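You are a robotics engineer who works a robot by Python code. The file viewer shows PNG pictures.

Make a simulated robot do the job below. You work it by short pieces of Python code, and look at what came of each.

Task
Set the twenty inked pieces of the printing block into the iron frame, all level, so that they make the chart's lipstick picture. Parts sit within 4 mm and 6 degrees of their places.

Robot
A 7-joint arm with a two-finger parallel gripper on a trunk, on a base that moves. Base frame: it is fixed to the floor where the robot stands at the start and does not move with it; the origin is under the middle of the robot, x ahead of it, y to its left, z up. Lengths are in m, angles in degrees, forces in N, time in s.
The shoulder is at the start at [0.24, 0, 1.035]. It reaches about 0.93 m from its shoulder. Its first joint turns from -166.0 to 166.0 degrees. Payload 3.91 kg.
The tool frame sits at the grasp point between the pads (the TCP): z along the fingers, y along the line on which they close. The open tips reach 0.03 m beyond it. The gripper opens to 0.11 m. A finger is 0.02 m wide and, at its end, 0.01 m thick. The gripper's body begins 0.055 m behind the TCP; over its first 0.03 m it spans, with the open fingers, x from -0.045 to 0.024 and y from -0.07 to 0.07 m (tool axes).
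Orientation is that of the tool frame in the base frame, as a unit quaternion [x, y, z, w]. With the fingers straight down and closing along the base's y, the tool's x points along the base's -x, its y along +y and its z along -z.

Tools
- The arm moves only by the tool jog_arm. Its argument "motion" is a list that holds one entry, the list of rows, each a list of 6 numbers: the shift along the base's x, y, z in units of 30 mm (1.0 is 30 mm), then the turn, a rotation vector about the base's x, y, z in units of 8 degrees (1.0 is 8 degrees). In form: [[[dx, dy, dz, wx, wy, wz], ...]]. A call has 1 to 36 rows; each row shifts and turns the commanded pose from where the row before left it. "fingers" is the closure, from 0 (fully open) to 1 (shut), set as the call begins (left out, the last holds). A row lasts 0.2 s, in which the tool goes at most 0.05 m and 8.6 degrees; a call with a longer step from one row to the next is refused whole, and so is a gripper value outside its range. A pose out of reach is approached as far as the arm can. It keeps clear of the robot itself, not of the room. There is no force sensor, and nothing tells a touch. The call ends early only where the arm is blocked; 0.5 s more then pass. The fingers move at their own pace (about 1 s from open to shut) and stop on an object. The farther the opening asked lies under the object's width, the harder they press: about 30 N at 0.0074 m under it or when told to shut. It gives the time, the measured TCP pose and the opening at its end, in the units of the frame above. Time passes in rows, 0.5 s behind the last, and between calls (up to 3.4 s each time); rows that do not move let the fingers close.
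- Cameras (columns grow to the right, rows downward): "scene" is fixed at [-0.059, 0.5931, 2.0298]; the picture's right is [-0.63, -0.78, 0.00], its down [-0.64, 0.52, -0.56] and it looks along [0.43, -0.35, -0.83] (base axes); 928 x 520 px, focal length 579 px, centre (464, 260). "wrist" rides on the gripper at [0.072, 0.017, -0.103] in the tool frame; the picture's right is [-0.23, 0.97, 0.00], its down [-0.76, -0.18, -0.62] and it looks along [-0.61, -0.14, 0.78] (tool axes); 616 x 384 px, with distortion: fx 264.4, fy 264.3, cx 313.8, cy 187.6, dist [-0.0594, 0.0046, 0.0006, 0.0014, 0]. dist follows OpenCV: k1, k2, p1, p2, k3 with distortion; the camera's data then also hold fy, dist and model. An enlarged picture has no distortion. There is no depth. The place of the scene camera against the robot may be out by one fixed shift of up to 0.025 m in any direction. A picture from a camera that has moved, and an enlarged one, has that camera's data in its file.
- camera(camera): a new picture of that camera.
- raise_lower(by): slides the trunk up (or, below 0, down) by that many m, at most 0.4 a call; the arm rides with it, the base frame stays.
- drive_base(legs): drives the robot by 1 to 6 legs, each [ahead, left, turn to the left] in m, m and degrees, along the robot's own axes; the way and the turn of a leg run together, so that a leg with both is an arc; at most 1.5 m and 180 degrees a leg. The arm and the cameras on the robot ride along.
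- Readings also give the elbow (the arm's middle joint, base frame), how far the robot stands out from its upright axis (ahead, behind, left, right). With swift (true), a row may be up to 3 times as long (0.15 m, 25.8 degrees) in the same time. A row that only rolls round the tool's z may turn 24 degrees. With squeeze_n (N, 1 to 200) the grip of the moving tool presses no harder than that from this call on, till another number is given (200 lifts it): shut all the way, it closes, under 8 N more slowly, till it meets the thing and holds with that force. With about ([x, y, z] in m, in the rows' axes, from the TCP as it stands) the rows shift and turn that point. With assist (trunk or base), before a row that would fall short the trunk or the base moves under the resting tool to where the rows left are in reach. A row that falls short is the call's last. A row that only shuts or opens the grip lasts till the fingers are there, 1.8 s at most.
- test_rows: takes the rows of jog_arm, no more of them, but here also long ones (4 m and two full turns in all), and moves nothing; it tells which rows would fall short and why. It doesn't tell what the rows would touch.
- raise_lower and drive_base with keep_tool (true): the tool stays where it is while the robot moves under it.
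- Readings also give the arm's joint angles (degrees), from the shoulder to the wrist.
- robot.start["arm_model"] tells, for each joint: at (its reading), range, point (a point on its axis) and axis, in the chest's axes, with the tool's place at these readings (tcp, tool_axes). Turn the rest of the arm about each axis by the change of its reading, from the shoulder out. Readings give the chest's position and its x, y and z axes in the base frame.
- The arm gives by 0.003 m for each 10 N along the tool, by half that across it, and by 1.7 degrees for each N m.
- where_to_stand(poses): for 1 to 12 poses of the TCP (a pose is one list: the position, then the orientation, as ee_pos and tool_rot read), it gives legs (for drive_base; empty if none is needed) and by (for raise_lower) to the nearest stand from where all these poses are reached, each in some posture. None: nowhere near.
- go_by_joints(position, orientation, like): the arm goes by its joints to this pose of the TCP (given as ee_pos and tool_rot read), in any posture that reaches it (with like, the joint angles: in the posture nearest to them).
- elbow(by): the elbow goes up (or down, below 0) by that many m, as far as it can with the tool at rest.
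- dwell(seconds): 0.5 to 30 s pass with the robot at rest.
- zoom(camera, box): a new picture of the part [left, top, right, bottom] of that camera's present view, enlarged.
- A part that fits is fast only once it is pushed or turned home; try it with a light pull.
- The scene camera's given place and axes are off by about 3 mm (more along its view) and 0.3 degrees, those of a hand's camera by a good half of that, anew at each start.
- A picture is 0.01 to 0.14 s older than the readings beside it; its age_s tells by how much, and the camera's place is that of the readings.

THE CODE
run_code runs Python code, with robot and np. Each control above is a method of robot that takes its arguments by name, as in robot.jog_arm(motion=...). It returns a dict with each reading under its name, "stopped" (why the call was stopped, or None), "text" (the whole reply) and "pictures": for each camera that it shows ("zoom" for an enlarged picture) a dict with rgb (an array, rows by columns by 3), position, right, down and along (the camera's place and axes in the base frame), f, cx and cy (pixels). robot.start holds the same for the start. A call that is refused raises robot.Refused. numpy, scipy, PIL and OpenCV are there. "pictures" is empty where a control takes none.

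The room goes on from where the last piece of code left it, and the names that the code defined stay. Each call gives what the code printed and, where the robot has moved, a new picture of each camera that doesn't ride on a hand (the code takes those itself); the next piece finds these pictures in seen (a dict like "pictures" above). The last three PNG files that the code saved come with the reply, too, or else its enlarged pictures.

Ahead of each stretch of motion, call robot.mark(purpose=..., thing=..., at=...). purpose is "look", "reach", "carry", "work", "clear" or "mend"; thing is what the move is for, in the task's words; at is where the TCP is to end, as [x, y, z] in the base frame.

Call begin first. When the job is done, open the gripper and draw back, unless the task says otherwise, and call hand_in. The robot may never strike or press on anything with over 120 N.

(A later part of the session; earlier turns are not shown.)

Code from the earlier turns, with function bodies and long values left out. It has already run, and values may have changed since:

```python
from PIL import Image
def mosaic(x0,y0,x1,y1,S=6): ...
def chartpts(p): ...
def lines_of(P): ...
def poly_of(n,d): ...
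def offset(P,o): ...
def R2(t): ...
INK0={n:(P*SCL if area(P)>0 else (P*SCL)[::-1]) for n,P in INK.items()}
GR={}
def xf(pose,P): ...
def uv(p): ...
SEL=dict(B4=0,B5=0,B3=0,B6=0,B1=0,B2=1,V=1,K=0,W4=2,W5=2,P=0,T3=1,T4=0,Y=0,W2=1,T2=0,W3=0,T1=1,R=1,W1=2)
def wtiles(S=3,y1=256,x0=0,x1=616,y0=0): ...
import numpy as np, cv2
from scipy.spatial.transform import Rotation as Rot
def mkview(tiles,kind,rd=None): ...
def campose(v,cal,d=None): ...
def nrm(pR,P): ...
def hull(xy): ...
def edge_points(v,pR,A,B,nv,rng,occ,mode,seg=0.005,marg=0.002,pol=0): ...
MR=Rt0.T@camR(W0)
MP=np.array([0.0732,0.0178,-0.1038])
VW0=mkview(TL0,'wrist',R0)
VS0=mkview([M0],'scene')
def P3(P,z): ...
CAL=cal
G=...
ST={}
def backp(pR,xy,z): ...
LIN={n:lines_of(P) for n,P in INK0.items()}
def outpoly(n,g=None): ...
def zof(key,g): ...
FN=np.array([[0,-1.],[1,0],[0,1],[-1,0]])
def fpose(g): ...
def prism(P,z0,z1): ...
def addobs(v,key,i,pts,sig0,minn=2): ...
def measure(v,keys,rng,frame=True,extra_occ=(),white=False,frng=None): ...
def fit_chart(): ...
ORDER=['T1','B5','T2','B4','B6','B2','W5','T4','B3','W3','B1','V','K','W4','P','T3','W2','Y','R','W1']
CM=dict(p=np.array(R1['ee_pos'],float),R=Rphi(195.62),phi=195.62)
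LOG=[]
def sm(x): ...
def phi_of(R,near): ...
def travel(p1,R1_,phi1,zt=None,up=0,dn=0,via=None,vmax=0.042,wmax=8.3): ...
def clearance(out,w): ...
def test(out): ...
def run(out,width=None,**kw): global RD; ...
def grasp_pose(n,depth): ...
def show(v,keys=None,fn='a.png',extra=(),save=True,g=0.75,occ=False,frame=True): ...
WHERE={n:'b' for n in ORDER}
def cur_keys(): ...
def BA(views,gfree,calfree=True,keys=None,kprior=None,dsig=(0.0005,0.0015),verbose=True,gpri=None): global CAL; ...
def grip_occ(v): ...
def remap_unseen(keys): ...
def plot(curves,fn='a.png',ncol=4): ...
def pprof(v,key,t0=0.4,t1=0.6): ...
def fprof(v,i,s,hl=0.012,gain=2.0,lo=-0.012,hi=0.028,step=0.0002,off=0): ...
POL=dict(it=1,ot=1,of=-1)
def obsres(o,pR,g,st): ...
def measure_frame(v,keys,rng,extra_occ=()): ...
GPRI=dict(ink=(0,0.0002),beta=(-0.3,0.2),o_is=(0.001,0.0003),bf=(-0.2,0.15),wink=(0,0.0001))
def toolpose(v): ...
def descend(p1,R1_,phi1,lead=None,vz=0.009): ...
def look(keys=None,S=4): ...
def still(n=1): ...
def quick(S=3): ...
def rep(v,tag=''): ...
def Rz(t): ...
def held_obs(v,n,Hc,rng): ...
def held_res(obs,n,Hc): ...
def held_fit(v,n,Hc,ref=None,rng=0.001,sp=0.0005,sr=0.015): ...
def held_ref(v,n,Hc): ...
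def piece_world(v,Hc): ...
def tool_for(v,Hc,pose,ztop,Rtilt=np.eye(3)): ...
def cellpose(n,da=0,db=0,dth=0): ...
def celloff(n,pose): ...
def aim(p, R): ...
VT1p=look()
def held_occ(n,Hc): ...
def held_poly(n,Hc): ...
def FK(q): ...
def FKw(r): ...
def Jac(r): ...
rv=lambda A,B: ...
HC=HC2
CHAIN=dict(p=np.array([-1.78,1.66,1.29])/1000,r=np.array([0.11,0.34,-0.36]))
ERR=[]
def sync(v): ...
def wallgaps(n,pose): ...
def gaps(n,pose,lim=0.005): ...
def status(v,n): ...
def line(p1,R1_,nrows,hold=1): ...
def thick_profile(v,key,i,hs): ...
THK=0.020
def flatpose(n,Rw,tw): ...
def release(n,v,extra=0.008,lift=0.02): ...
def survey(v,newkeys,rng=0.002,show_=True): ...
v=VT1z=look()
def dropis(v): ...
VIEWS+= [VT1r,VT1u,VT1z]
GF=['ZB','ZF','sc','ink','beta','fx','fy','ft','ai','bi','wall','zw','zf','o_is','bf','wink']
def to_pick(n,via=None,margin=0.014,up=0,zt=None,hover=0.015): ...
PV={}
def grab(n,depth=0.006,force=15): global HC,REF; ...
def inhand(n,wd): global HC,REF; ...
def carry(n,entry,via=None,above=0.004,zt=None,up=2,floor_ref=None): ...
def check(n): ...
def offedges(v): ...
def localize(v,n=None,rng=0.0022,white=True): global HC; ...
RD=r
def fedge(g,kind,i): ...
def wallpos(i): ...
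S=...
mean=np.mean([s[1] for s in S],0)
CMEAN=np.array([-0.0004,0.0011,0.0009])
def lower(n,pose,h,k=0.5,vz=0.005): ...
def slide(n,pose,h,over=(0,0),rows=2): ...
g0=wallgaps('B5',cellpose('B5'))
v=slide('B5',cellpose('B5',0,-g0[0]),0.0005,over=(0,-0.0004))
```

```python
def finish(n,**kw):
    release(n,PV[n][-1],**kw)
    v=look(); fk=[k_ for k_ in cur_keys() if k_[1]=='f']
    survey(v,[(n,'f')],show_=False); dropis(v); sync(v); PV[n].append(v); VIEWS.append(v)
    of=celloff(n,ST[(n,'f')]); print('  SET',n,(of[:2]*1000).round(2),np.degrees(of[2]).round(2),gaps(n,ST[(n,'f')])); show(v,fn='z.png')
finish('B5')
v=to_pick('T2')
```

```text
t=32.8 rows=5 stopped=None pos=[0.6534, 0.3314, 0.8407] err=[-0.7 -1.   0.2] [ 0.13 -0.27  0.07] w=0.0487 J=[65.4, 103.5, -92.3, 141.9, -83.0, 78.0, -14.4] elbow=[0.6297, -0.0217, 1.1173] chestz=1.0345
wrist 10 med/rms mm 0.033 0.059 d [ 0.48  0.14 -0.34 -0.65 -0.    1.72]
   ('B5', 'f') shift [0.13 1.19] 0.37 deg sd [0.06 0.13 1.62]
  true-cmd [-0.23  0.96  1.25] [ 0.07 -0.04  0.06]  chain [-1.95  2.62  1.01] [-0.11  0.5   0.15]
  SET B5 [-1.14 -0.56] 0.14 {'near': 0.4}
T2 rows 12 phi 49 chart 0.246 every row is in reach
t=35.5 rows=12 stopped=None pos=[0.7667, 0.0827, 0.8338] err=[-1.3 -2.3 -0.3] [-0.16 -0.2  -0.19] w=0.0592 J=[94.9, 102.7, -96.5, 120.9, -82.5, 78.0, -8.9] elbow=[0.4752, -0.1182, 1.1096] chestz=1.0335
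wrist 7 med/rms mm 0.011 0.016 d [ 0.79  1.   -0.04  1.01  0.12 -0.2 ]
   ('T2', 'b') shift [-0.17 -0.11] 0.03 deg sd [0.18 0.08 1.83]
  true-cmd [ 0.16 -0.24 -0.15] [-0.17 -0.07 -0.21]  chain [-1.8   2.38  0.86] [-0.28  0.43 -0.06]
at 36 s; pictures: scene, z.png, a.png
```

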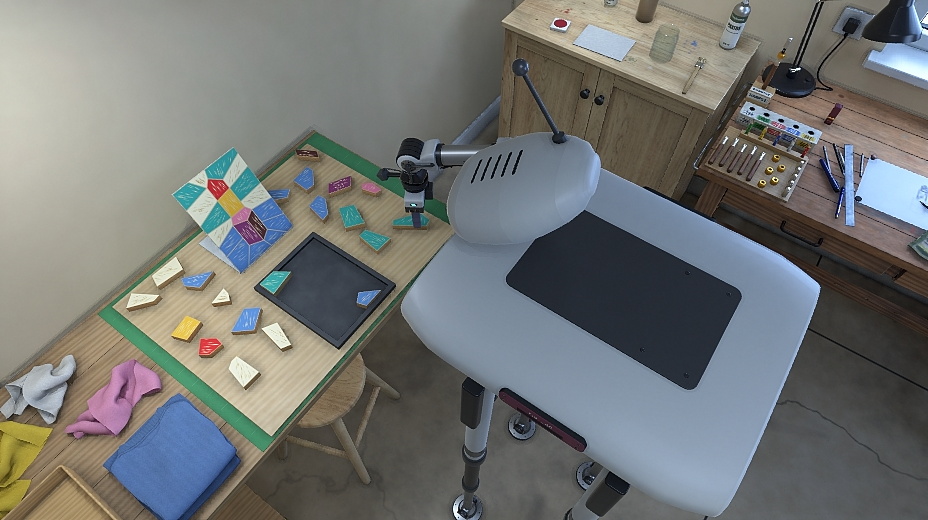

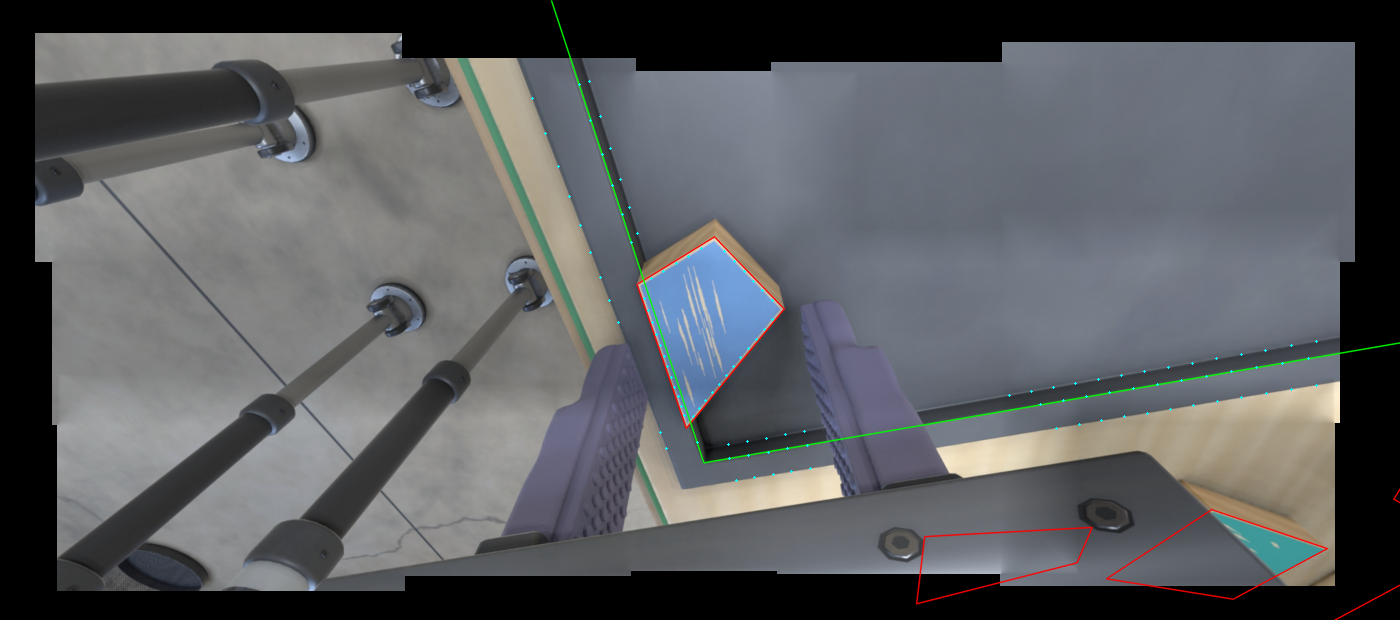

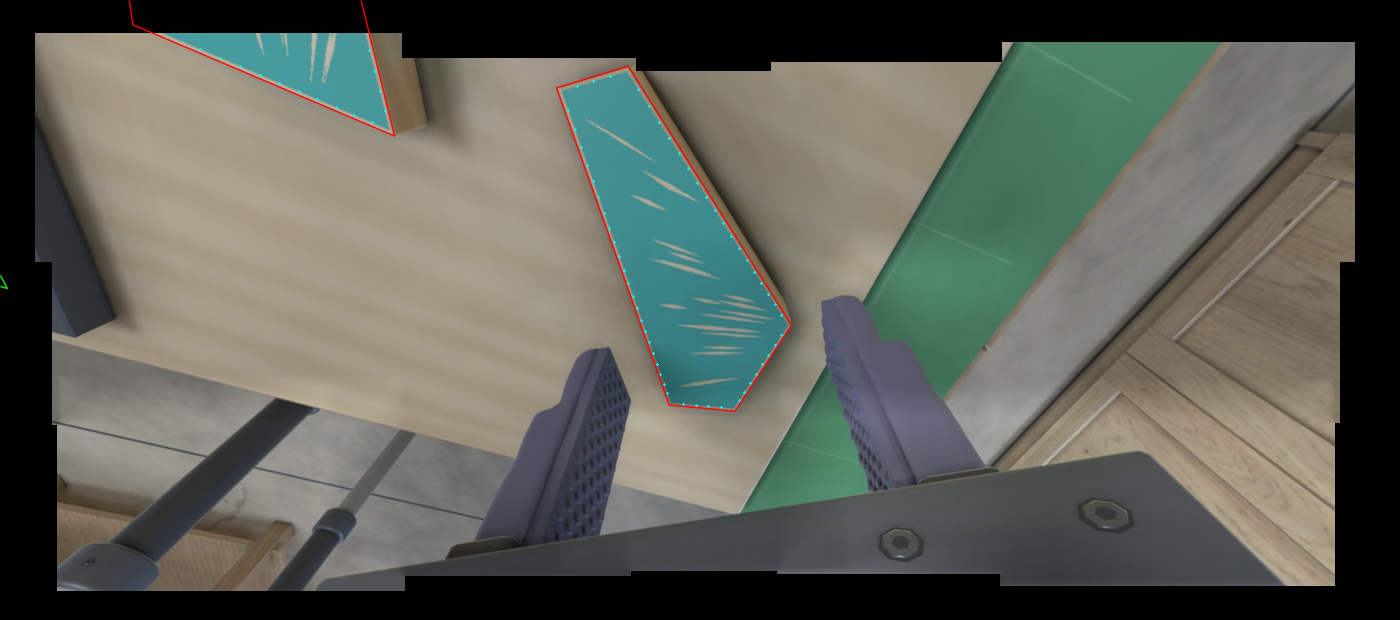

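```python
def scene_view(box=(250,225,400,352)):
    m=mosaic(*box); return mkview([m],'scene')
VS5=scene_view(); 
ST[('B5s','f')]=ST[('B5','f')].copy(); ST[('T1s','f')]=ST[('T1','f')].copy()
for a_ in ('B5','T1'):
    for D_ in (INK0,LIN): D_[a_+'s']=D_[a_]
measure(VS5,[('B5s','f'),('T1s','f')],0.0015,frame=False); measure_frame(VS5,cur_keys(),0.0009)
BA([VS5],[],calfree=False)
for a_ in ('B5','T1'): print(a_,celloff(a_,ST[(a_+'s','f')])*1000,celloff(a_,ST[(a_,'f')])*1000)
offedges(VS5)
measure(VS5,[('B5','f'),('T1','f')],0.001,frame=False); measure_frame(VS5,cur_keys(),0.0009); VIEWS+= [VS5,PV['T2'][0]]; dropis(PV['T2'][0])
BA(VIEWS,GF,dsig=(0.0007,0.002),verbose=4); remap_unseen(['W1','W2','W4','W5'])
for a_ in ('B5','T1'): print(a_,celloff(a_,ST[(a_,'f')])*1000,gaps(a_,ST[(a_,'f')]))
Image.fromarray(VS5['tiles'][0]['rgb']).save('a.png')
CM['p'],CM['R']=toolpose(PV['T2'][0])
# how well do the joint readings give the pose?
for vv in VIEWS:
    if vv['kind']=='wrist':
        pt,Rt=toolpose(vv); pf,Rf=FKw(vv['rd']); print(((pt-pf)*1000).round(1),rv(Rt,Rf).round(2),'| read',((pt-vv['rd']['ee_pos'])*1000).round(1),'| cam',(vv['d']*1000).round(1),vv['rd']['joint angles'][0],(vv['sd'][:3]*1000).round(1))
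```

```text
scene 18 med/rms mm 0.045 0.053 d [0. 0. 0. 0. 0. 0.]
B5 [-1.20269729 -0.74885608  1.82811034] [-1.1386654  -0.56002677  2.49002503]
T1 [-0.65210654  0.61365116  0.70105614] [-0.28704184  0.81664254  1.25328449]
scene [-1.400e+00  1.910e+00 -1.479e+01 -6.600e-01 -3.400e-01  1.000e-02] wrist [-1.31 -0.83  6.29  0.26 -0.15 -2.52] sd [0.35 0.51 0.59 0.69 0.98 1.06]
{'ZB': '789.10+-0.76', 'ZF': '795.01+-0.76', 'sc': '1025.15+-1.26', 'ink': '0.09+-0.02', 'beta': '-350.74+-28.41', 'fx': '750.05+-0.31', 'fy': '394.07+-0.31', 'ft': '-1297.63+-1.19', 'ai': '95.48+-0.11', 'bi': '130.51+-0.15', 'wall': '13.05+-0.03', 'zw': '783.85+-0.76', 'zf': '776.41+-0.77', 'o_is': '1.50+-0.11', 'bf': '-51.96+-56.30', 'wink': '-0.07+-0.02', 'o_if': '-1.09+-0.06'}
wrist 6 med/rms mm 0.020 0.050 d [ 0.45  0.32 -0.25 -0.07  0.38  0.93]
wrist 10 med/rms mm 0.027 0.052 d [ 0.1   0.03 -0.53 -1.7  -0.84  1.44]
scene 18 med/rms mm 0.048 0.057 d [0. 0. 0. 0. 0. 0.]
wrist 7 med/rms mm 0.008 0.016 d [ 0.52  0.64 -0.03  1.49  0.34  0.69]
B5 [-1.08080577 -0.64856194  2.42289214] {'near': 0.35}
T1 [-0.50251101  0.78188364  1.3222503 ] {'far': 0.25, 'left': 0.38}
[-0.5  0.8 -0.8] [-0.06 -0.04 -0.02] | read [-1.4  1.3 -0.7] | cam [-0.5  0.4 -0.7 -1.4 -1.1  0.5] 13.9 [0.4 0.4 0.3]
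[-0.5  0.6  0.1] [-0.04 -0.02 -0.02] | read [-1.8  0.2  0.4] | cam [-0.1 -0.5  0.4 -1.1 -0.7  1.5] 13.9 [0.5 0.5 0.3]
[0.7 1.9 0.5] [ 0.04  0.05 -0.  ] | read [2.  0.2 0.5] | cam [ 0.  -0.5 -0.2  0.5  0.8 -0.4] 25.2 [0.3 0.3 0.2]
[ 0.4  1.2 -0.1] [-0.1   0.07  0.03] | read [ 0.9  0.8 -0. ] | cam [ 0.1  1.   1.2 -0.6 -1.6 -0.4] 19.4 [0.3 0.3 0.2]
[0.5 1.9 0.3] [0.07 0.06 0.  ] | read [0.1 1.6 0.5] | cam [-0.7  0.  -0.5 -0.2 -0.6 -0.2] 19.4 [0.4 0.3 0.3]
[0.9 1.6 0.7] [0.01 0.02 0.07] | read [1.5 0.3 1.6] | cam [-0.2 -1.   0.2 -1.3 -0.5 -2.1] 32.7 [0.3 0.3 0.3]
[1.3 0.6 0.3] [ 0.03 -0.03 -0.07] | read [1.5 0.4 0.3] | cam [ 0.1 -0.8  0.7  0.8 -1.4  0.5] 32.8 [0.3 0.3 0.2]
[ 0.9  0.7 -0.2] [ 0.11  0.04 -0.04] | read [ 1.5 -0.5 -0.5] | cam [-0.5  0.8  0.3  0.7 -2.8 -1.2] 32.3 [0.3 0.3 0.2]
[1.  1.5 0.4] [ 0.02 -0.02  0.12] | read [ 1.2  1.3 -1. ] | cam [ 0.6 -0.5 -0.5  0.8  0.9 -0.8] 32.5 [0.3 0.3 0.2]
[-0.2  1.5 -0.2] [-0.1   0.08  0.05] | read [-1.   0.4  0.3] | cam [ 0.4  0.3 -0.2 -0.1  0.4  0.9] 65.0 [0.4 0.5 0.5]
[0.5 1.9 0.4] [-0.08  0.09 -0.02] | read [0.2 1.8 1. ] | cam [ 0.1  0.  -0.5 -1.7 -0.8  1.4] 65.4 [0.3 0.3 0.3]
[1.1 0.5 0.4] [ 0.04  0.11 -0.01] | read [1.3 1.6 0.2] | cam [ 0.5  0.6 -0.   1.5  0.3  0.7] 94.9 [0.5 0.5 0.3]
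at 36 s; pictures: a.png
```

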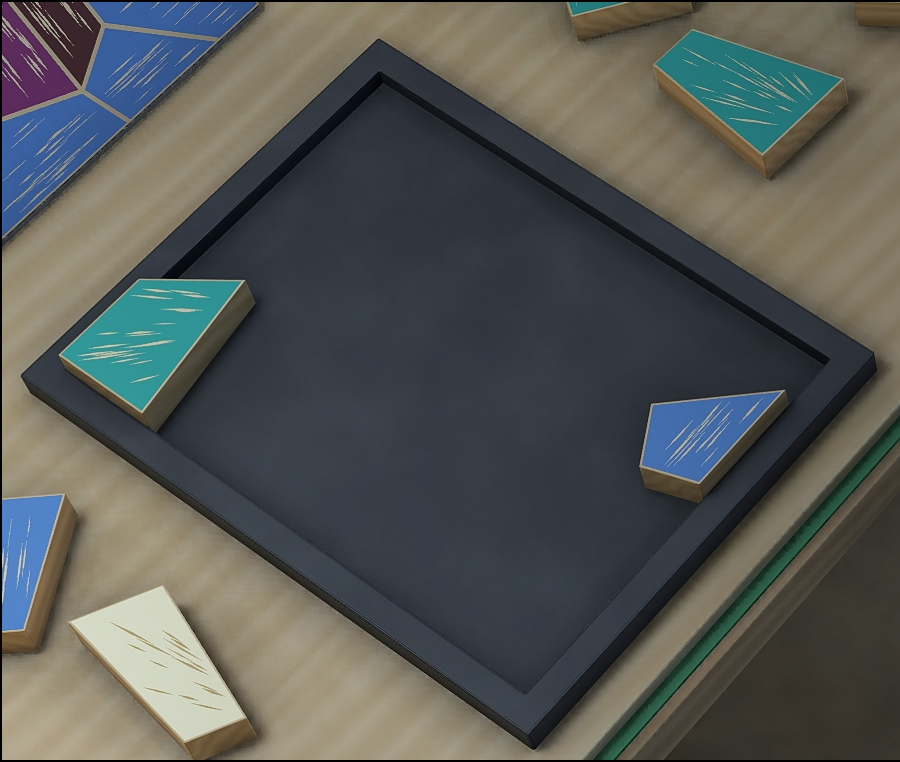

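```python
def fit_fk():
    global FKM,FKO,FKR
    A=[];b=[];rr=[]
    for vv in VIEWS:
        if vv['kind']=='wrist' and vv is not VW0:
            pc,Rc=campose(vv,CAL); pf,Rf=FKw(vv['rd']); A.append(np.hstack([Rf,np.eye(3)])); b.append(pc-pf); rr.append(Rot.from_matrix(Rf.T@Rc))
    m0=MP+MR@CAL['wrist'][:3]
    A=np.vstack(A+[np.hstack([np.eye(3)*0.3,np.zeros((3,3))])]); b=np.concatenate(b+[m0*0.3]); x=np.linalg.lstsq(A,b,rcond=None)[0]
    FKM,FKO=x[:3],x[3:]; FKR=Rot.concatenate(rr).mean().as_matrix(); print('fk',((FKM-m0)*1000).round(2),(FKO*1000).round(2),((A@x-b)[:-3].reshape(-1,3).std(0)*1000).round(2))
fit_fk()
def look(keys=None,S=4):
    v=mkview(wtiles(S),'wrist',RD); pf,Rf=FKw(RD); pc,Rc=campose(v,CAL)
    v['dm']=np.r_[0.65*(pf+Rf@FKM+FKO-pc),0.55*Rot.from_matrix(Rf@FKR@Rc.T).as_rotvec()]; v['ds']=[0.0005,0.0005,0.00035,0.001,0.001,0.0012]; v['d']=v['dm'].copy()
    return v
WM=0.0003   # the pieces stop this far short of the modelled walls
def wallgaps(n,pose):
    P=(xf(pose,outpoly(n))-fpose(G)[:2])@R2(G['ft'])
    return np.array([P[:,1].min()+G['bi'],G['ai']-P[:,0].max(),G['bi']-P[:,1].max(),P[:,0].min()+G['ai']])-WM
grab('T2')
g0=wallgaps('T2',cellpose('T2')); print(g0)
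v=carry('T2',cellpose('T2',g0[1]-0.002,g0[2]-0.002),above=-0.002,zt=G['ZF']+0.03-0.006+0.034)
```

```text
fk [-0.38 -0.53 -0.16] [0.15 0.66 0.11] [0.23 0.41 0.31]
  room [(0.0069, 'T2'), (0.059, 'T3')]
t=36.7 rows=5 stopped=None pos=[0.768, 0.0844, 0.8123] err=[ 0.3 -0.1 -0.8] [-0.16 -0.2  -0.04] w=0.0592 J=[94.0, 101.3, -99.1, 120.5, -85.0, 76.5, -8.4] elbow=[0.4771, -0.1176, 1.0971] chestz=1.0335
t=38.1 rows=1 stopped=None pos=[0.7682, 0.0844, 0.8122] err=[ 0.5 -0.1 -0.9] [ 0.06  0.15 -0.09] w=0.0448 J=[94.0, 101.2, -99.1, 120.3, -84.7, 76.6, -8.7] elbow=[0.4771, -0.1176, 1.0971] chestz=1.0335
wrist 7 med/rms mm 0.011 0.019 d [ 0.17  1.27  0.53  0.38 -0.77  0.54]
  ref res [(0, 11, 0.018), (1, 25, -0.028), (2, 4, 0.012), (3, 29, -0.003), (4, 6, -0.011)]
  true-cmd [ 2.17  0.63 -0.54] [ 0.07  0.13 -0.12]  chain [0.38 3.   0.31] [-0.21  0.56 -0.18]
  width 44.8 of 45.2, depth 6.54, moved [ 0.77 -0.64] 0.27 cam sd [0.15 0.17 0.1  0.91 0.91 1.05]
[0.21425294 0.00059284 0.00074918 0.08940573]
T2 carry rows 21 phi -75 chart 0.06 every row is in reach
t=42.5 rows=21 stopped=None pos=[0.8593, 0.3967, 0.8368] err=[ 1.  -1.1  0.3] [-0.07  0.13  0.15] w=0.0448 J=[43.5, 109.6, -106.2, 100.4, -72.7, 71.4, 141.5] elbow=[0.6938, 0.0906, 1.1452] chestz=1.0355
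  held: edges [(0, 11), (1, 25), (2, 4), (3, 29), (4, 6)] slip mm [ 0.04 -0.01 -0.02] deg [ 0.03 -0.03 -0.02] chi 0.07
wrist 3 med/rms mm 0.025 0.044 d [-0.54 -0.94  0.21 -0.56  0.46  0.82]
  true-cmd [ 0.29 -1.46  0.6 ] [-0.06  0.04  0.2 ]  chain [0.67 1.54 0.91] [-0.27  0.6   0.03]
  T2: off [ 0.15 -1.36] 0.18deg, under 18.60 above floor, tilt [-0.08  0.02], tips 12.01 over tops, gaps {'right': 0.45, 'far': 1.94} cam sd [0.17 0.24 0.22 0.89 0.93 0.74]
at 43 s; pictures: scene, g.png, a.png
```

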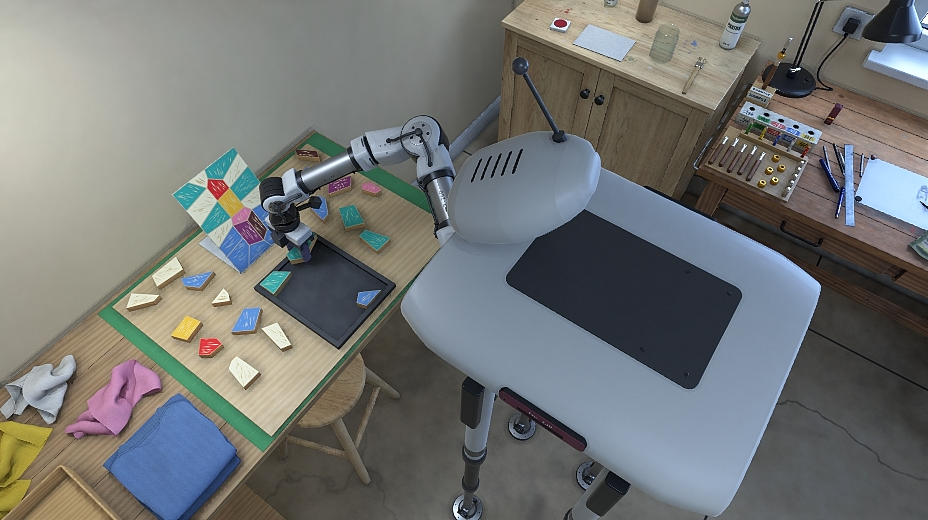

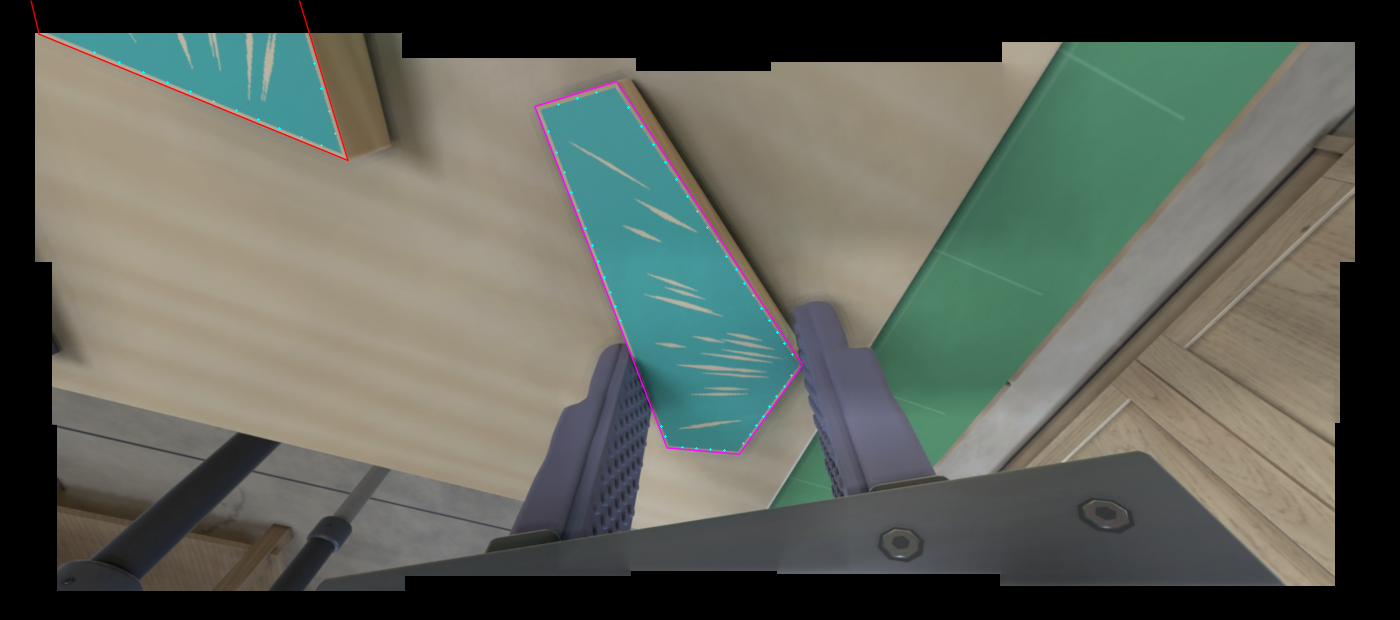

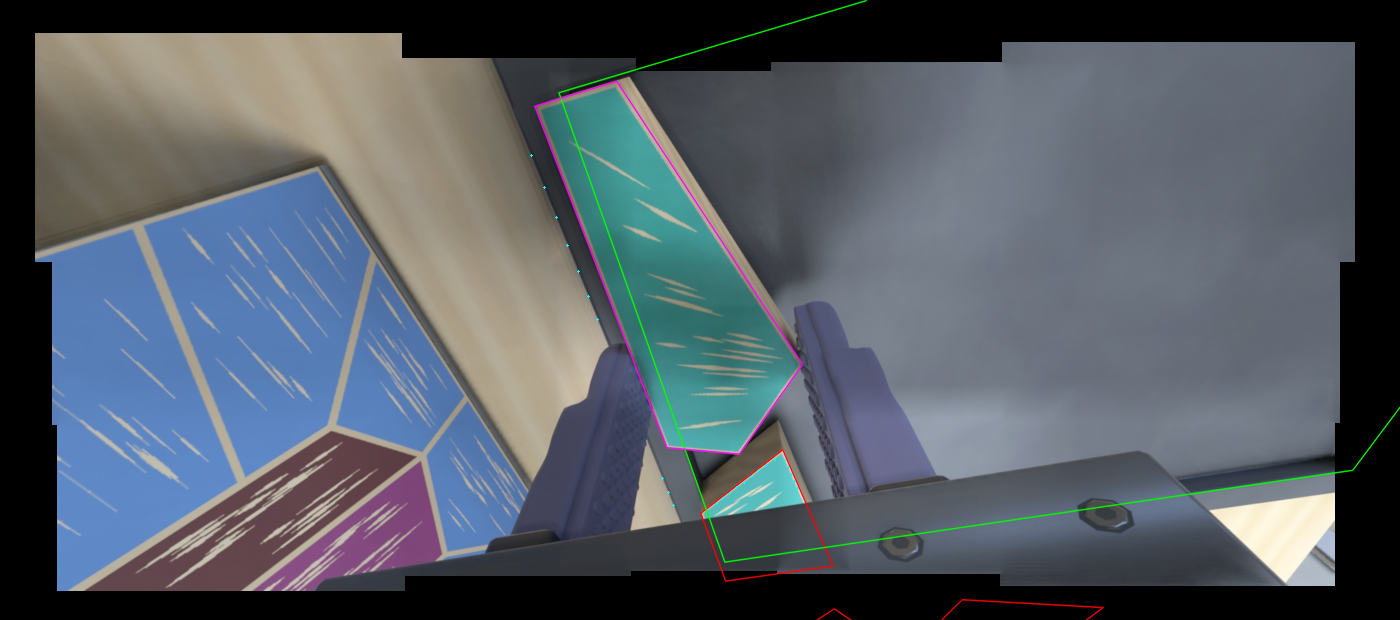

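```python
v=lower('T2',cellpose('T2',g0[1]-0.0013,g0[2]-0.0013),0.0015,k=0.0)
v=slide('T2',cellpose('T2',g0[1],g0[2]),0.0006,over=(0.0005,0.0005))
```

```text
move [  0.59   1.01 -17.08] pred [-0. -0. -0.]
t=43.8 rows=6 stopped=None pos=[0.8584, 0.3982, 0.8189] err=[-0.8  0.9 -1.1] [-0.09  0.09  0.22] w=0.0448 J=[42.9, 108.3, -107.8, 100.5, -74.2, 70.0, 142.1] elbow=[0.6961, 0.0929, 1.1394] chestz=1.0355
  held: edges [(0, 11), (1, 25), (2, 4), (3, 29), (4, 6)] slip mm [-0. -0. -0.] deg [ 0.01 -0.01 -0.01] chi 0.06
wrist 3 med/rms mm 0.035 0.035 d [-0.05 -0.99  0.62 -0.44  0.66 -0.37]
  true-cmd [-1.25 -0.19 -0.82] [-0.09 -0.01  0.31]  chain [-0.59  1.35  0.09] [-0.36  0.6   0.34]
  T2: off [-0.82 -1.75] 0.31deg, under 0.70 above floor, tilt [-0.1   0.01], tips -5.90 over tops, gaps {'right': 1.42, 'far': 2.21} cam sd [0.16 0.35 0.27 0.91 0.95 0.74]
  move [ 3.48 -1.07 -0.08] [ 0.1   0.02 -0.31]
t=44.6 rows=3 stopped=None pos=[0.861, 0.3962, 0.8201] err=[-0.4  0.2  1. ] [-0.1   0.08 -0.2 ] w=0.0448 J=[43.0, 108.2, -107.8, 100.0, -74.1, 70.0, 142.0] elbow=[0.6954, 0.0915, 1.1401] chestz=1.0355
  held: edges [(0, 11), (1, 25), (2, 4), (3, 29), (4, 6)] slip mm [-0. -0. -0.] deg [0.   0.01 0.  ] chi 0.06
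wrist 2 med/rms mm 0.027 0.041 d [ 0.28  0.15  0.41 -0.98 -0.75 -0.36]
  true-cmd [-1.05 -1.02  0.24] [ 0.03  0.04 -0.16]  chain [-1.64  0.33  0.33] [-0.32  0.64  0.17]
  T2: off [ 1.77 -0.11] -0.16deg, under 0.82 above floor, tilt [0.06 0.03], tips -5.74 over tops, gaps {'right': -1.21, 'far': 0.79} cam sd [0.23 0.48 0.32 0.98 0.96 0.75]
at 45 s; pictures: scene, a.png
```

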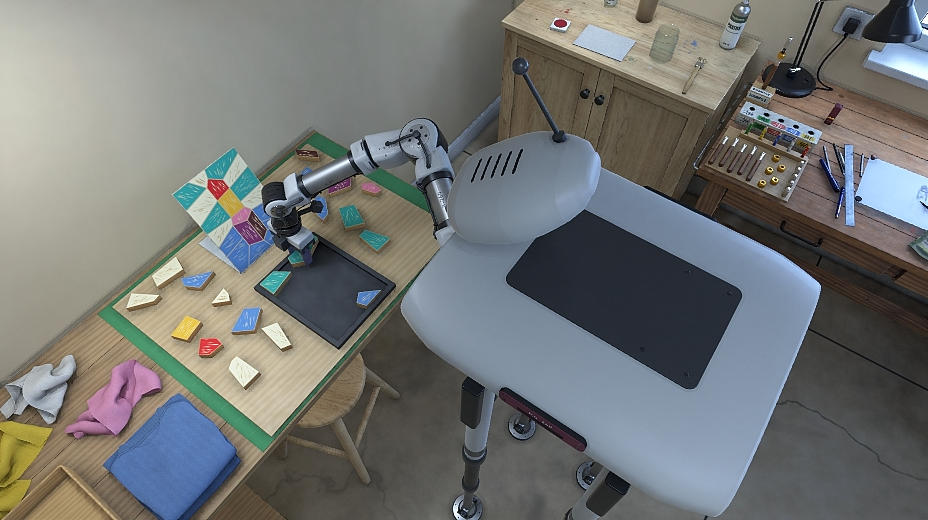

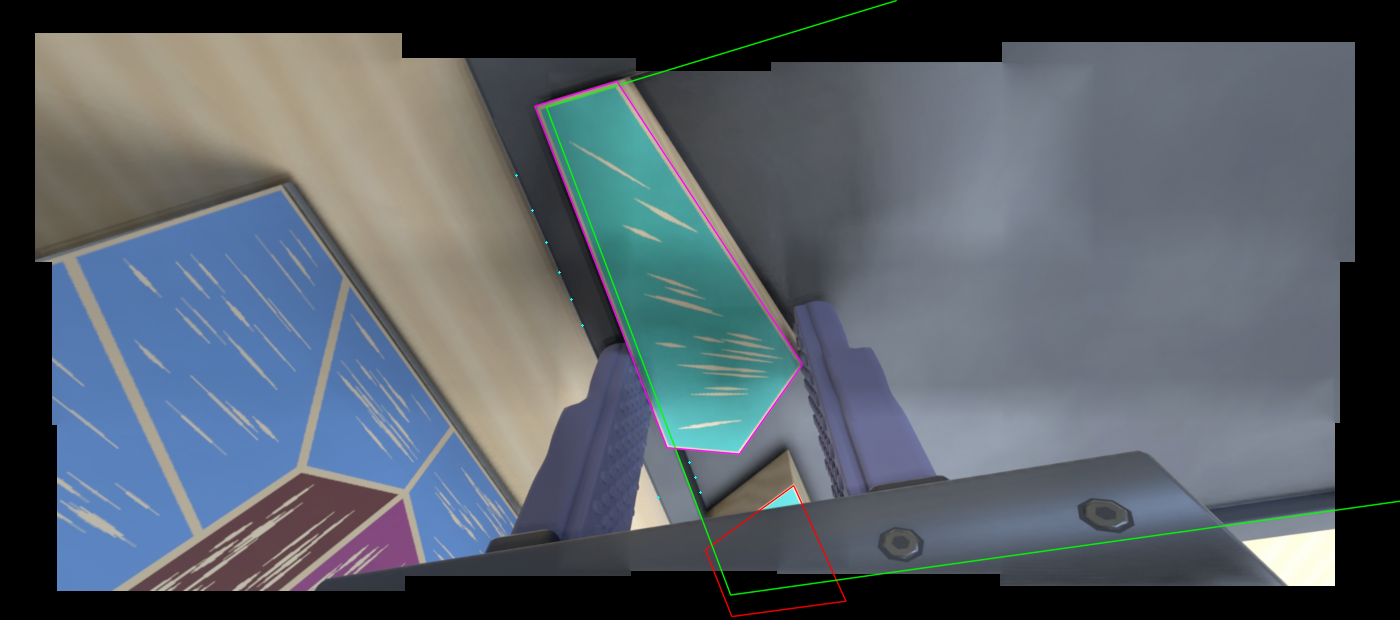

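```python
CHP=fit_chart(); CP=chartpts(CHP); cc_=CP.mean(0)
G.update(cx=cc_[0],cy=cc_[1],cz=cc_[2],cyaw=CHP[3],ctilt=CHP[4],csc=CHP[5]/0.18280,casp=CHP[6]/0.25087/(CHP[5]/0.18280),croll=0.0)
def chartRT(g):
    u=np.array([np.sin(g['cyaw']),-np.cos(g['cyaw']),0]); f=np.array([np.cos(g['cyaw']),np.sin(g['cyaw']),0]); w_=f*np.cos(g['ctilt'])+np.array([0,0,1])*np.sin(g['ctilt'])
    return np.stack([u,w_,np.cross(u,w_)],1)@Rz(g['croll']),np.array([g['cx'],g['cy'],g['cz']])
def obsres(o,pR,g,st):
    key=o['key']
    if key[0]=='F':
        if key[1]=='chart':
            R,t=chartRT(g); P=backp((R.T@(pR[0]-t),R.T@pR[1]),o['xy'],0)[:,:2]/[1,g['casp']]; n,d=LIN[o['cell']]
            return P@n[o['i']]-(d[o['i']]*g['csc']+g['ink']+g['beta']*o['mpp'])
        h,z=fedge(g,key[1],o['i']); P=backp(pR,o['xy'],z)[:,:2]
        return (P-[g['fx'],g['fy']])@(R2(g['ft'])@FN[o['i']])-h-g['bf']*o['mpp']*POL[key[1]]
    p=st[key]; P=backp(pR,o['xy'],zof(key,g))[:,:2]; n,d=LIN[key[0]]
    return (P-p[:2])@(R2(p[2])@n[o['i']])-(d[o['i']]*g['sc']+g['ink']+(g['beta']*o['mpp'] if key[0][0]!='W' else g['wink']))
def measure_chart(v,rng,extra_occ=(),own=True):
    v['obs']=[o for o in v['obs'] if o['key']!=('F','chart')]
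    pR=campose(v,CAL); R,t=chartRT(G); occ=grip_occ(v)+list(extra_occ)
    if (pR[0]-t)@R[:,2]<0.03: return
    for n in ORDER:
        if n[0]=='W': continue
        P=poly_of(LIN[n][0],LIN[n][1]*G['csc']+G['ink'])*[1,G['casp']]; nn,_=lines_of(P); Q=P3(P,0)@R.T+t
        if nrm(pR,Q)[1].min()<0.03: continue
        for i in range(len(P)):
            m=len(v['obs']); addobs(v,('F','chart'),i,edge_points(v,pR,Q[i],Q[(i+1)%len(P)],R@np.r_[nn[i],0],rng,occ,'ink',seg=0.006,marg=0.003),0.00008,minn=3)
            if len(v['obs'])>m: v['obs'][-1]['cell']=n
def measure_frame(v,keys,rng,extra_occ=(),chart=True):
    pR=campose(v,CAL); occ=grip_occ(v)+list(extra_occ)+v.get('occ',[]); fp=fpose(G)
    v['obs']=[o for o in v['obs'] if o['key'][0]!='F']
    for key in keys:
        xy,zz=nrm(pR,prism(offset(xf(ST[key],outpoly(key[0])),0.0008),zof(key,G),zof(key,G)-THK))
        if zz.min()>0.01: occ.append(hull(xy))
    for i in range(4):
        nv=R2(fp[2])@FN[i]; ev=np.array([-nv[1],nv[0]]); hl=(G['ai'] if i%2==0 else G['bi'])-0.005
        s_=(pR[0][:2]-fp[:2])@nv-wallpos(i); H=pR[0][2]-G['zw']; si=s_/H; so=(s_-G['wall'])/H
        kinds=[]
        if si<-0.18: kinds+=['it','if']
        if si>0.1 and v['kind']=='scene': kinds+=['is']
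        if so<-0.05: kinds+=['ot']
        if so>0.15: kinds+=['of']
        for kd in kinds:
            h,zz=fedge(G,kd,i); c_=fp[:2]+nv*h
            addobs(v,('F',kd),i,edge_points(v,pR,np.r_[c_-ev*hl,zz],np.r_[c_+ev*hl,zz],np.r_[nv,0],rng,occ,'pol',seg=0.008,pol=POL[kd]),0.0002 if kd=='is' else 0.0001,minn=3)
    if chart and v['kind']=='wrist': measure_chart(v,rng,occ)
GF+=['cx','cy','cz','cyaw','ctilt','csc','casp','croll']; GPRI.update(croll=(0,0.002),casp=(1,0.002))
measure_chart(VS0,0.001)
new=PV['T2'][2:4]
for rg in (0.002,0.0009):
    for vv in new+[VT1z,VT1p]: measure_chart(vv,rg,[held_occ('T2',HC)] if any(vv is a for a in new) else [])
    BA(VIEWS+new,GF,dsig=(0.0007,0.002),verbose=2 if rg<0.001 else False)
VIEWS+=new; fit_fk(); remap_unseen(['W1','W2','W4','W5'])
for vv in PV['T2'][2:]:
    localize(vv,'T2'); status(vv,'T2'); offedges(vv)
v=PV['T2'][-1]; CM['p'],CM['R']=toolpose(v); show(v,extra=[held_poly('T2',HC)])
vs=scene_view(); measure(vs,[('B5','f'),('T1','f')],0.001,frame=False); measure_frame(vs,cur_keys(),0.0009); pR=campose(vs,CAL)
print([(o['key'],o['i'],round(float(np.median(obsres(o,pR,G,ST))*1000),2)) for o in vs['obs']])
Image.fromarray(vs['tiles'][0]['rgb']).save('b.png')
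```

```text
scene [ -1.73   2.19 -14.73  -0.44  -0.18   0.14] wrist [-1.18 -0.83  6.29  0.1  -0.43 -2.87] sd [0.24 0.47 0.57 0.6  0.9  0.95]
{'ZB': '789.09+-0.74', 'ZF': '795.04+-0.74', 'sc': '1024.39+-1.04', 'ink': '0.07+-0.01', 'beta': '-250.62+-23.65', 'fx': '750.17+-0.19', 'fy': '394.08+-0.20', 'ft': '-1297.86+-1.08', 'ai': '95.49+-0.10', 'bi': '130.51+-0.13', 'wall': '13.03+-0.03', 'zw': '783.87+-0.74', 'zf': '776.45+-0.75', 'o_is': '1.46+-0.11', 'bf': '-31.91+-55.93', 'wink': '-0.04+-0.01', 'o_if': '-1.09+-0.06', 'cx': '1012.36+-0.35', 'cy': '467.33+-0.36', 'cz': '887.49+-0.73', 'cyaw': '273.57+-1.42', 'ctilt': '1048.00+-1.10', 'csc': '1027.78+-1.05', 'casp': '999.55+-0.53', 'croll': '-0.70+-0.73'}
wrist 22 med/rms mm 0.031 0.044 d [-0.46 -0.96  0.29 -0.67 -0.13  0.44]
wrist 21 med/rms mm 0.034 0.039 d [ 0.05 -1.25  0.74  0.2   0.3  -1.08]
fk [-0.57 -0.56 -0.1 ] [0.22 0.84 0.07] [0.24 0.41 0.26]
  held: edges [(0, 11), (1, 25), (2, 4), (3, 29), (4, 6)] slip mm [0.08 0.07 0.11] deg [ 0.01 -0.02 -0.  ] chi 0.06
wrist 22 med/rms mm 0.031 0.044 d [-0.46 -0.96  0.29 -0.66 -0.12  0.44]
  T2: off [ 0.24 -1.3 ] 0.17deg, under 18.78 above floor, tilt [-0.11 -0.06], tips 12.04 over tops, gaps {'right': 0.45, 'far': 2.01} cam sd [0.15 0.11 0.09 0.64 0.61 0.51]
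  held: edges [(0, 11), (1, 25), (2, 4), (3, 29), (4, 6)] slip mm [-0. -0. -0.] deg [ 0.   -0.01 -0.01] chi 0.06
wrist 21 med/rms mm 0.033 0.039 d [ 0.05 -1.22  0.74  0.17  0.29 -1.2 ]
  T2: off [-0.62 -1.71] 0.27deg, under 0.96 above floor, tilt [-0.1  -0.07], tips -5.77 over tops, gaps {'right': 1.31, 'far': 2.33} cam sd [0.13 0.14 0.09 0.72 0.59 0.63]
  held: edges [(0, 11), (1, 25), (2, 4), (3, 29), (4, 6)] slip mm [ 0. -0. -0.] deg [0.   0.01 0.  ] chi 0.06
wrist 18 med/rms mm 0.029 0.033 d [ 0.35  0.89  0.16 -0.7  -0.72 -0.66]
  T2: off [1.05 0.06] -0.17deg, under 0.70 above floor, tilt [ 0.05 -0.02], tips -5.99 over tops, gaps {'right': -0.38, 'far': 0.73} cam sd [0.14 0.15 0.13 0.75 0.8  0.72]
[(('B5', 'f'), 0, 0.05), (('B5', 'f'), 1, 0.01), (('B5', 'f'), 2, 0.07), (('B5', 'f'), 3, 0.01), (('T1', 'f'), 0, 0.08), (('T1', 'f'), 1, -0.01), (('T1', 'f'), 2, 0.07), (('T1', 'f'), 3, 0.11), (('F', 'is'), 0, 0.08), (('F', 'of'), 0, -0.04), (('F', 'it'), 1, -0.06), (('F', 'if'), 1, -0.0), (('F', 'ot'), 1, 0.01), (('F', 'it'), 2, 0.03), (('F', 'if'), 2, 0.08), (('F', 'ot'), 2, 0.04), (('F', 'is'), 3, -0.01), (('F', 'of'), 3, -0.06)]
at 45 s; pictures: a.png, b.png
```

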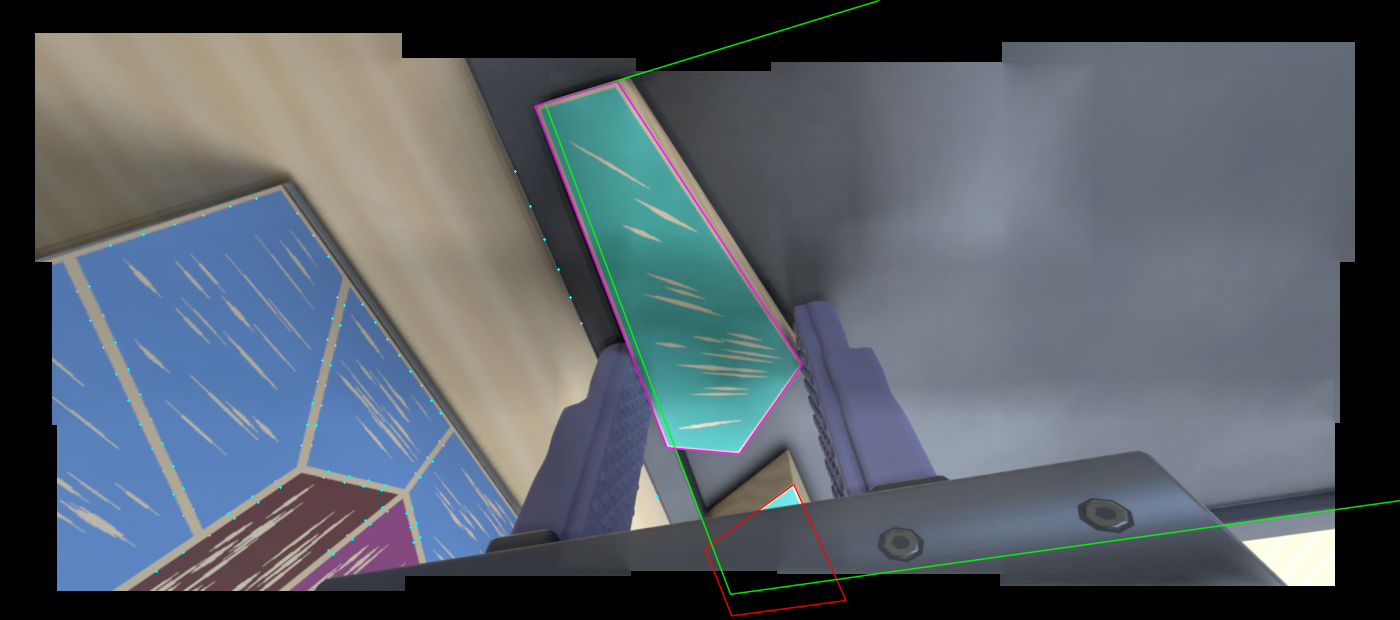

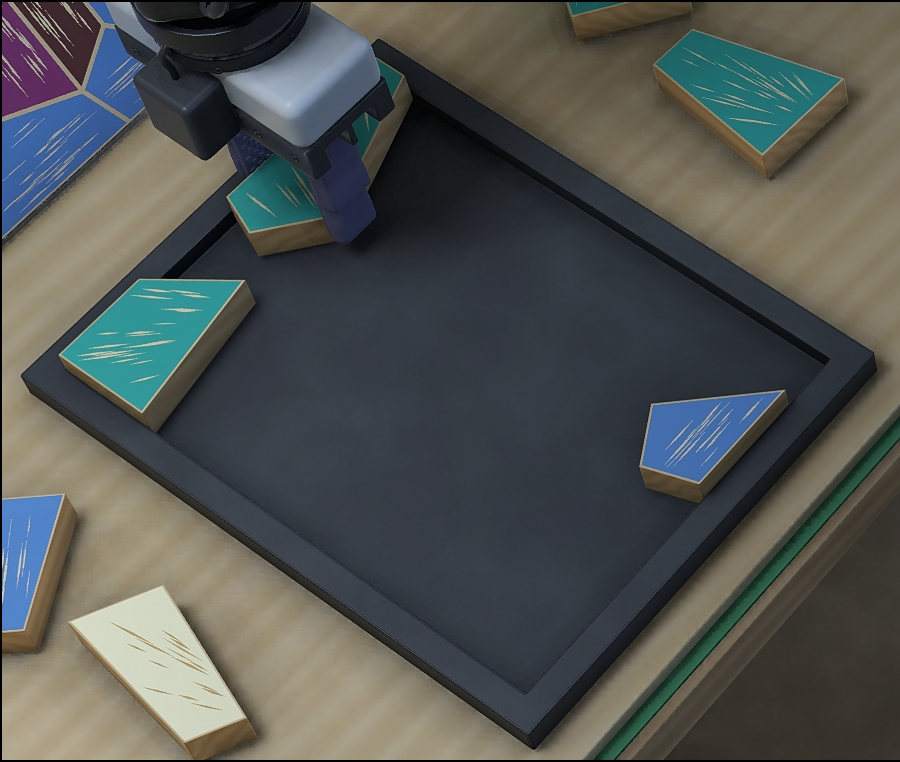

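```python
WM=0.0
def nudge(n,da,db,dz=0.0,dth=0.0,rows=2):
    R_=Rz(np.radians(dth))@CM['R']
    run(line(CM['p']+np.r_[R2(G['ft'])@np.array([da,db],float),dz],R_,rows)); return check(n)
v=nudge('T2',0.0,0.0015,-0.0002,0.15)
```

```text
t=45.2 rows=3 stopped=None pos=[0.8605, 0.3959, 0.8184] err=[-1.3 -0.3 -0.5] [ 0.01  0.06 -0.33] w=0.0448 J=[42.9, 108.1, -107.9, 99.8, -74.0, 70.0, 141.9] elbow=[0.6939, 0.0965, 1.1388] chestz=1.0355
  held: edges [(0, 11), (1, 25), (2, 4), (3, 29), (4, 6)] slip mm [-0.   -0.01  0.  ] deg [-0.02 -0.05 -0.01] chi 0.07
wrist 18 med/rms mm 0.031 0.035 d [ 0.71  0.19  0.01 -0.44  1.49 -1.22]
  true-cmd [-0.64 -0.15 -0.31] [ 0.03  0.03 -0.21]  chain [-2.29  0.18  0.02] [-0.3   0.67 -0.04]
  T2: off [1.01 0.85] -0.24deg, under 0.19 above floor, tilt [0.03 0.01], tips -6.50 over tops, gaps {'right': -0.07, 'far': 0.19} cam sd [0.14 0.15 0.13 0.75 0.8  0.72]
at 45 s; pictures: scene, a.png
```

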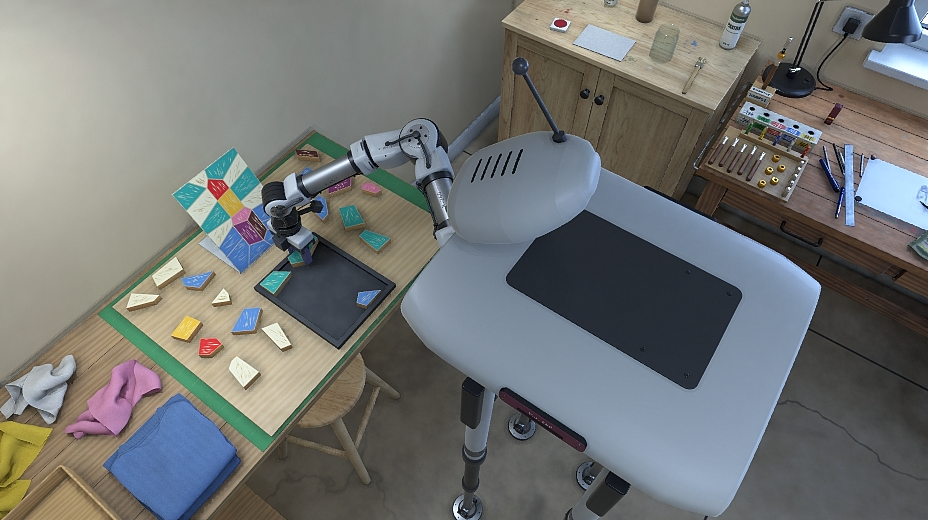

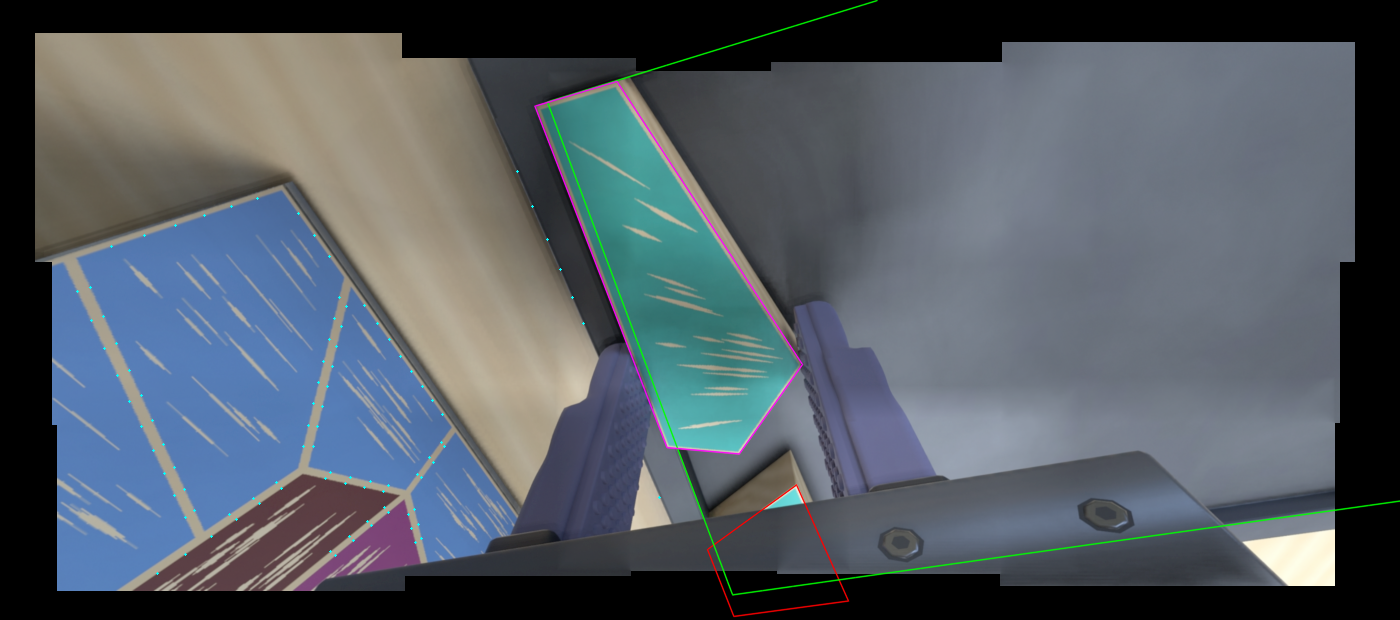

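```python
finish('T2')
def shoulder(): return np.array(RD['chest position'])+0.1*np.array(RD['chest axes'][0])
sh=shoulder(); print(uv(sh[:2]),sh[2])
for n in ORDER:
    if WHERE[n]=='b':
        p,Rg,ph,wd=grasp_pose(n,0.006); q=xf(fpose(G),GR[n][SEL[n]]['c']*G['sc'])
        print(n,uv(p[:2]).round(3),'d %.3f'%np.linalg.norm(p+[0,0,0.205]-sh),'cell',uv(q).round(3),'%.3f'%np.linalg.norm(q-sh[:2]))
for n in ('B4','B3'):
    p,Rg,ph,wd=grasp_pose(n,0.006); print(n,robot.where_to_stand(poses=[p.tolist()+Rot.from_matrix(Rg).as_quat().tolist()])['text'])
p,Rg,ph,wd=grasp_pose('B4',-0.015); out=travel(p,Rg,ph,zt=G['ZF']+0.058); print(test(out),clearance(out,0.055))
```

```text
t=46.8 rows=5 stopped=None pos=[0.8615, 0.3963, 0.839] err=[0.3 0.2 0.4] [-0.02  0.03 -0.12] w=0.0526 J=[43.5, 109.7, -106.1, 99.8, -72.3, 71.5, 141.2] elbow=[0.6913, 0.0944, 1.1456] chestz=1.0355
wrist 26 med/rms mm 0.024 0.048 d [-1.33 -0.47 -1.43 -0.36  1.4  -0.76]
   ('T2', 'f') shift [-0.03  0.05] 0.13 deg sd [0.05 0.04 0.95]
  true-cmd [ 0.63 -0.9   0.33] [-0.02 -0.03 -0.01]  chain [-1.65 -0.72  0.35] [-0.32  0.63 -0.05]
  SET T2 [0.96 0.84] -0.11 {'right': 0.03, 'far': 0.29}
[-0.11337184  0.42002827] 1.0355
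B4 [-0.355  1.097] d 0.719 cell [-0.206  0.72 ] 0.314
B6 [0.002 1.021] d 0.612 cell [-0.103  0.729] 0.309
B2 [-0.359  0.913] d 0.551 cell [-0.114  0.779] 0.359
W5 [-0.449  0.826] d 0.527 cell [-0.119  0.834] 0.414
T4 [0.027 0.921] d 0.521 cell [-0.119  0.869] 0.449
B3 [0.05  1.122] d 0.721 cell [-0.249  0.739] 0.347
W3 [-0.345  0.819] d 0.462 cell [-0.119  0.906] 0.486
B1 [-0.035  1.14 ] d 0.725 cell [-0.241  0.78 ] 0.382
V [0.093 1.022] d 0.637 cell [-0.19   0.767] 0.356
K [0.129 1.184] d 0.802 cell [-0.159  0.767] 0.350
W4 [-0.462  1.171] d 0.828 cell [-0.236  0.823] 0.421
P [0.138 0.946] d 0.583 cell [-0.175  0.811] 0.395
T3 [0.004 0.821] d 0.419 cell [-0.236  0.85 ] 0.447
W2 [-0.382  1.184] d 0.811 cell [-0.236  0.892] 0.487
Y [-0.461  1.016] d 0.690 cell [-0.178  0.855] 0.440
R [-0.463  0.935] d 0.623 cell [-0.178  0.904] 0.488
W1 [-0.351  1.006] d 0.632 cell [-0.199  0.939] 0.526
B4 legs: [[0.15, 0.0, 0.0]]
by: 0.0
B3 legs: [[0.15, 0.0, 0.0]]
by: 0.0
every row is in reach -0.003
at 47 s; pictures: scene, z.png
```

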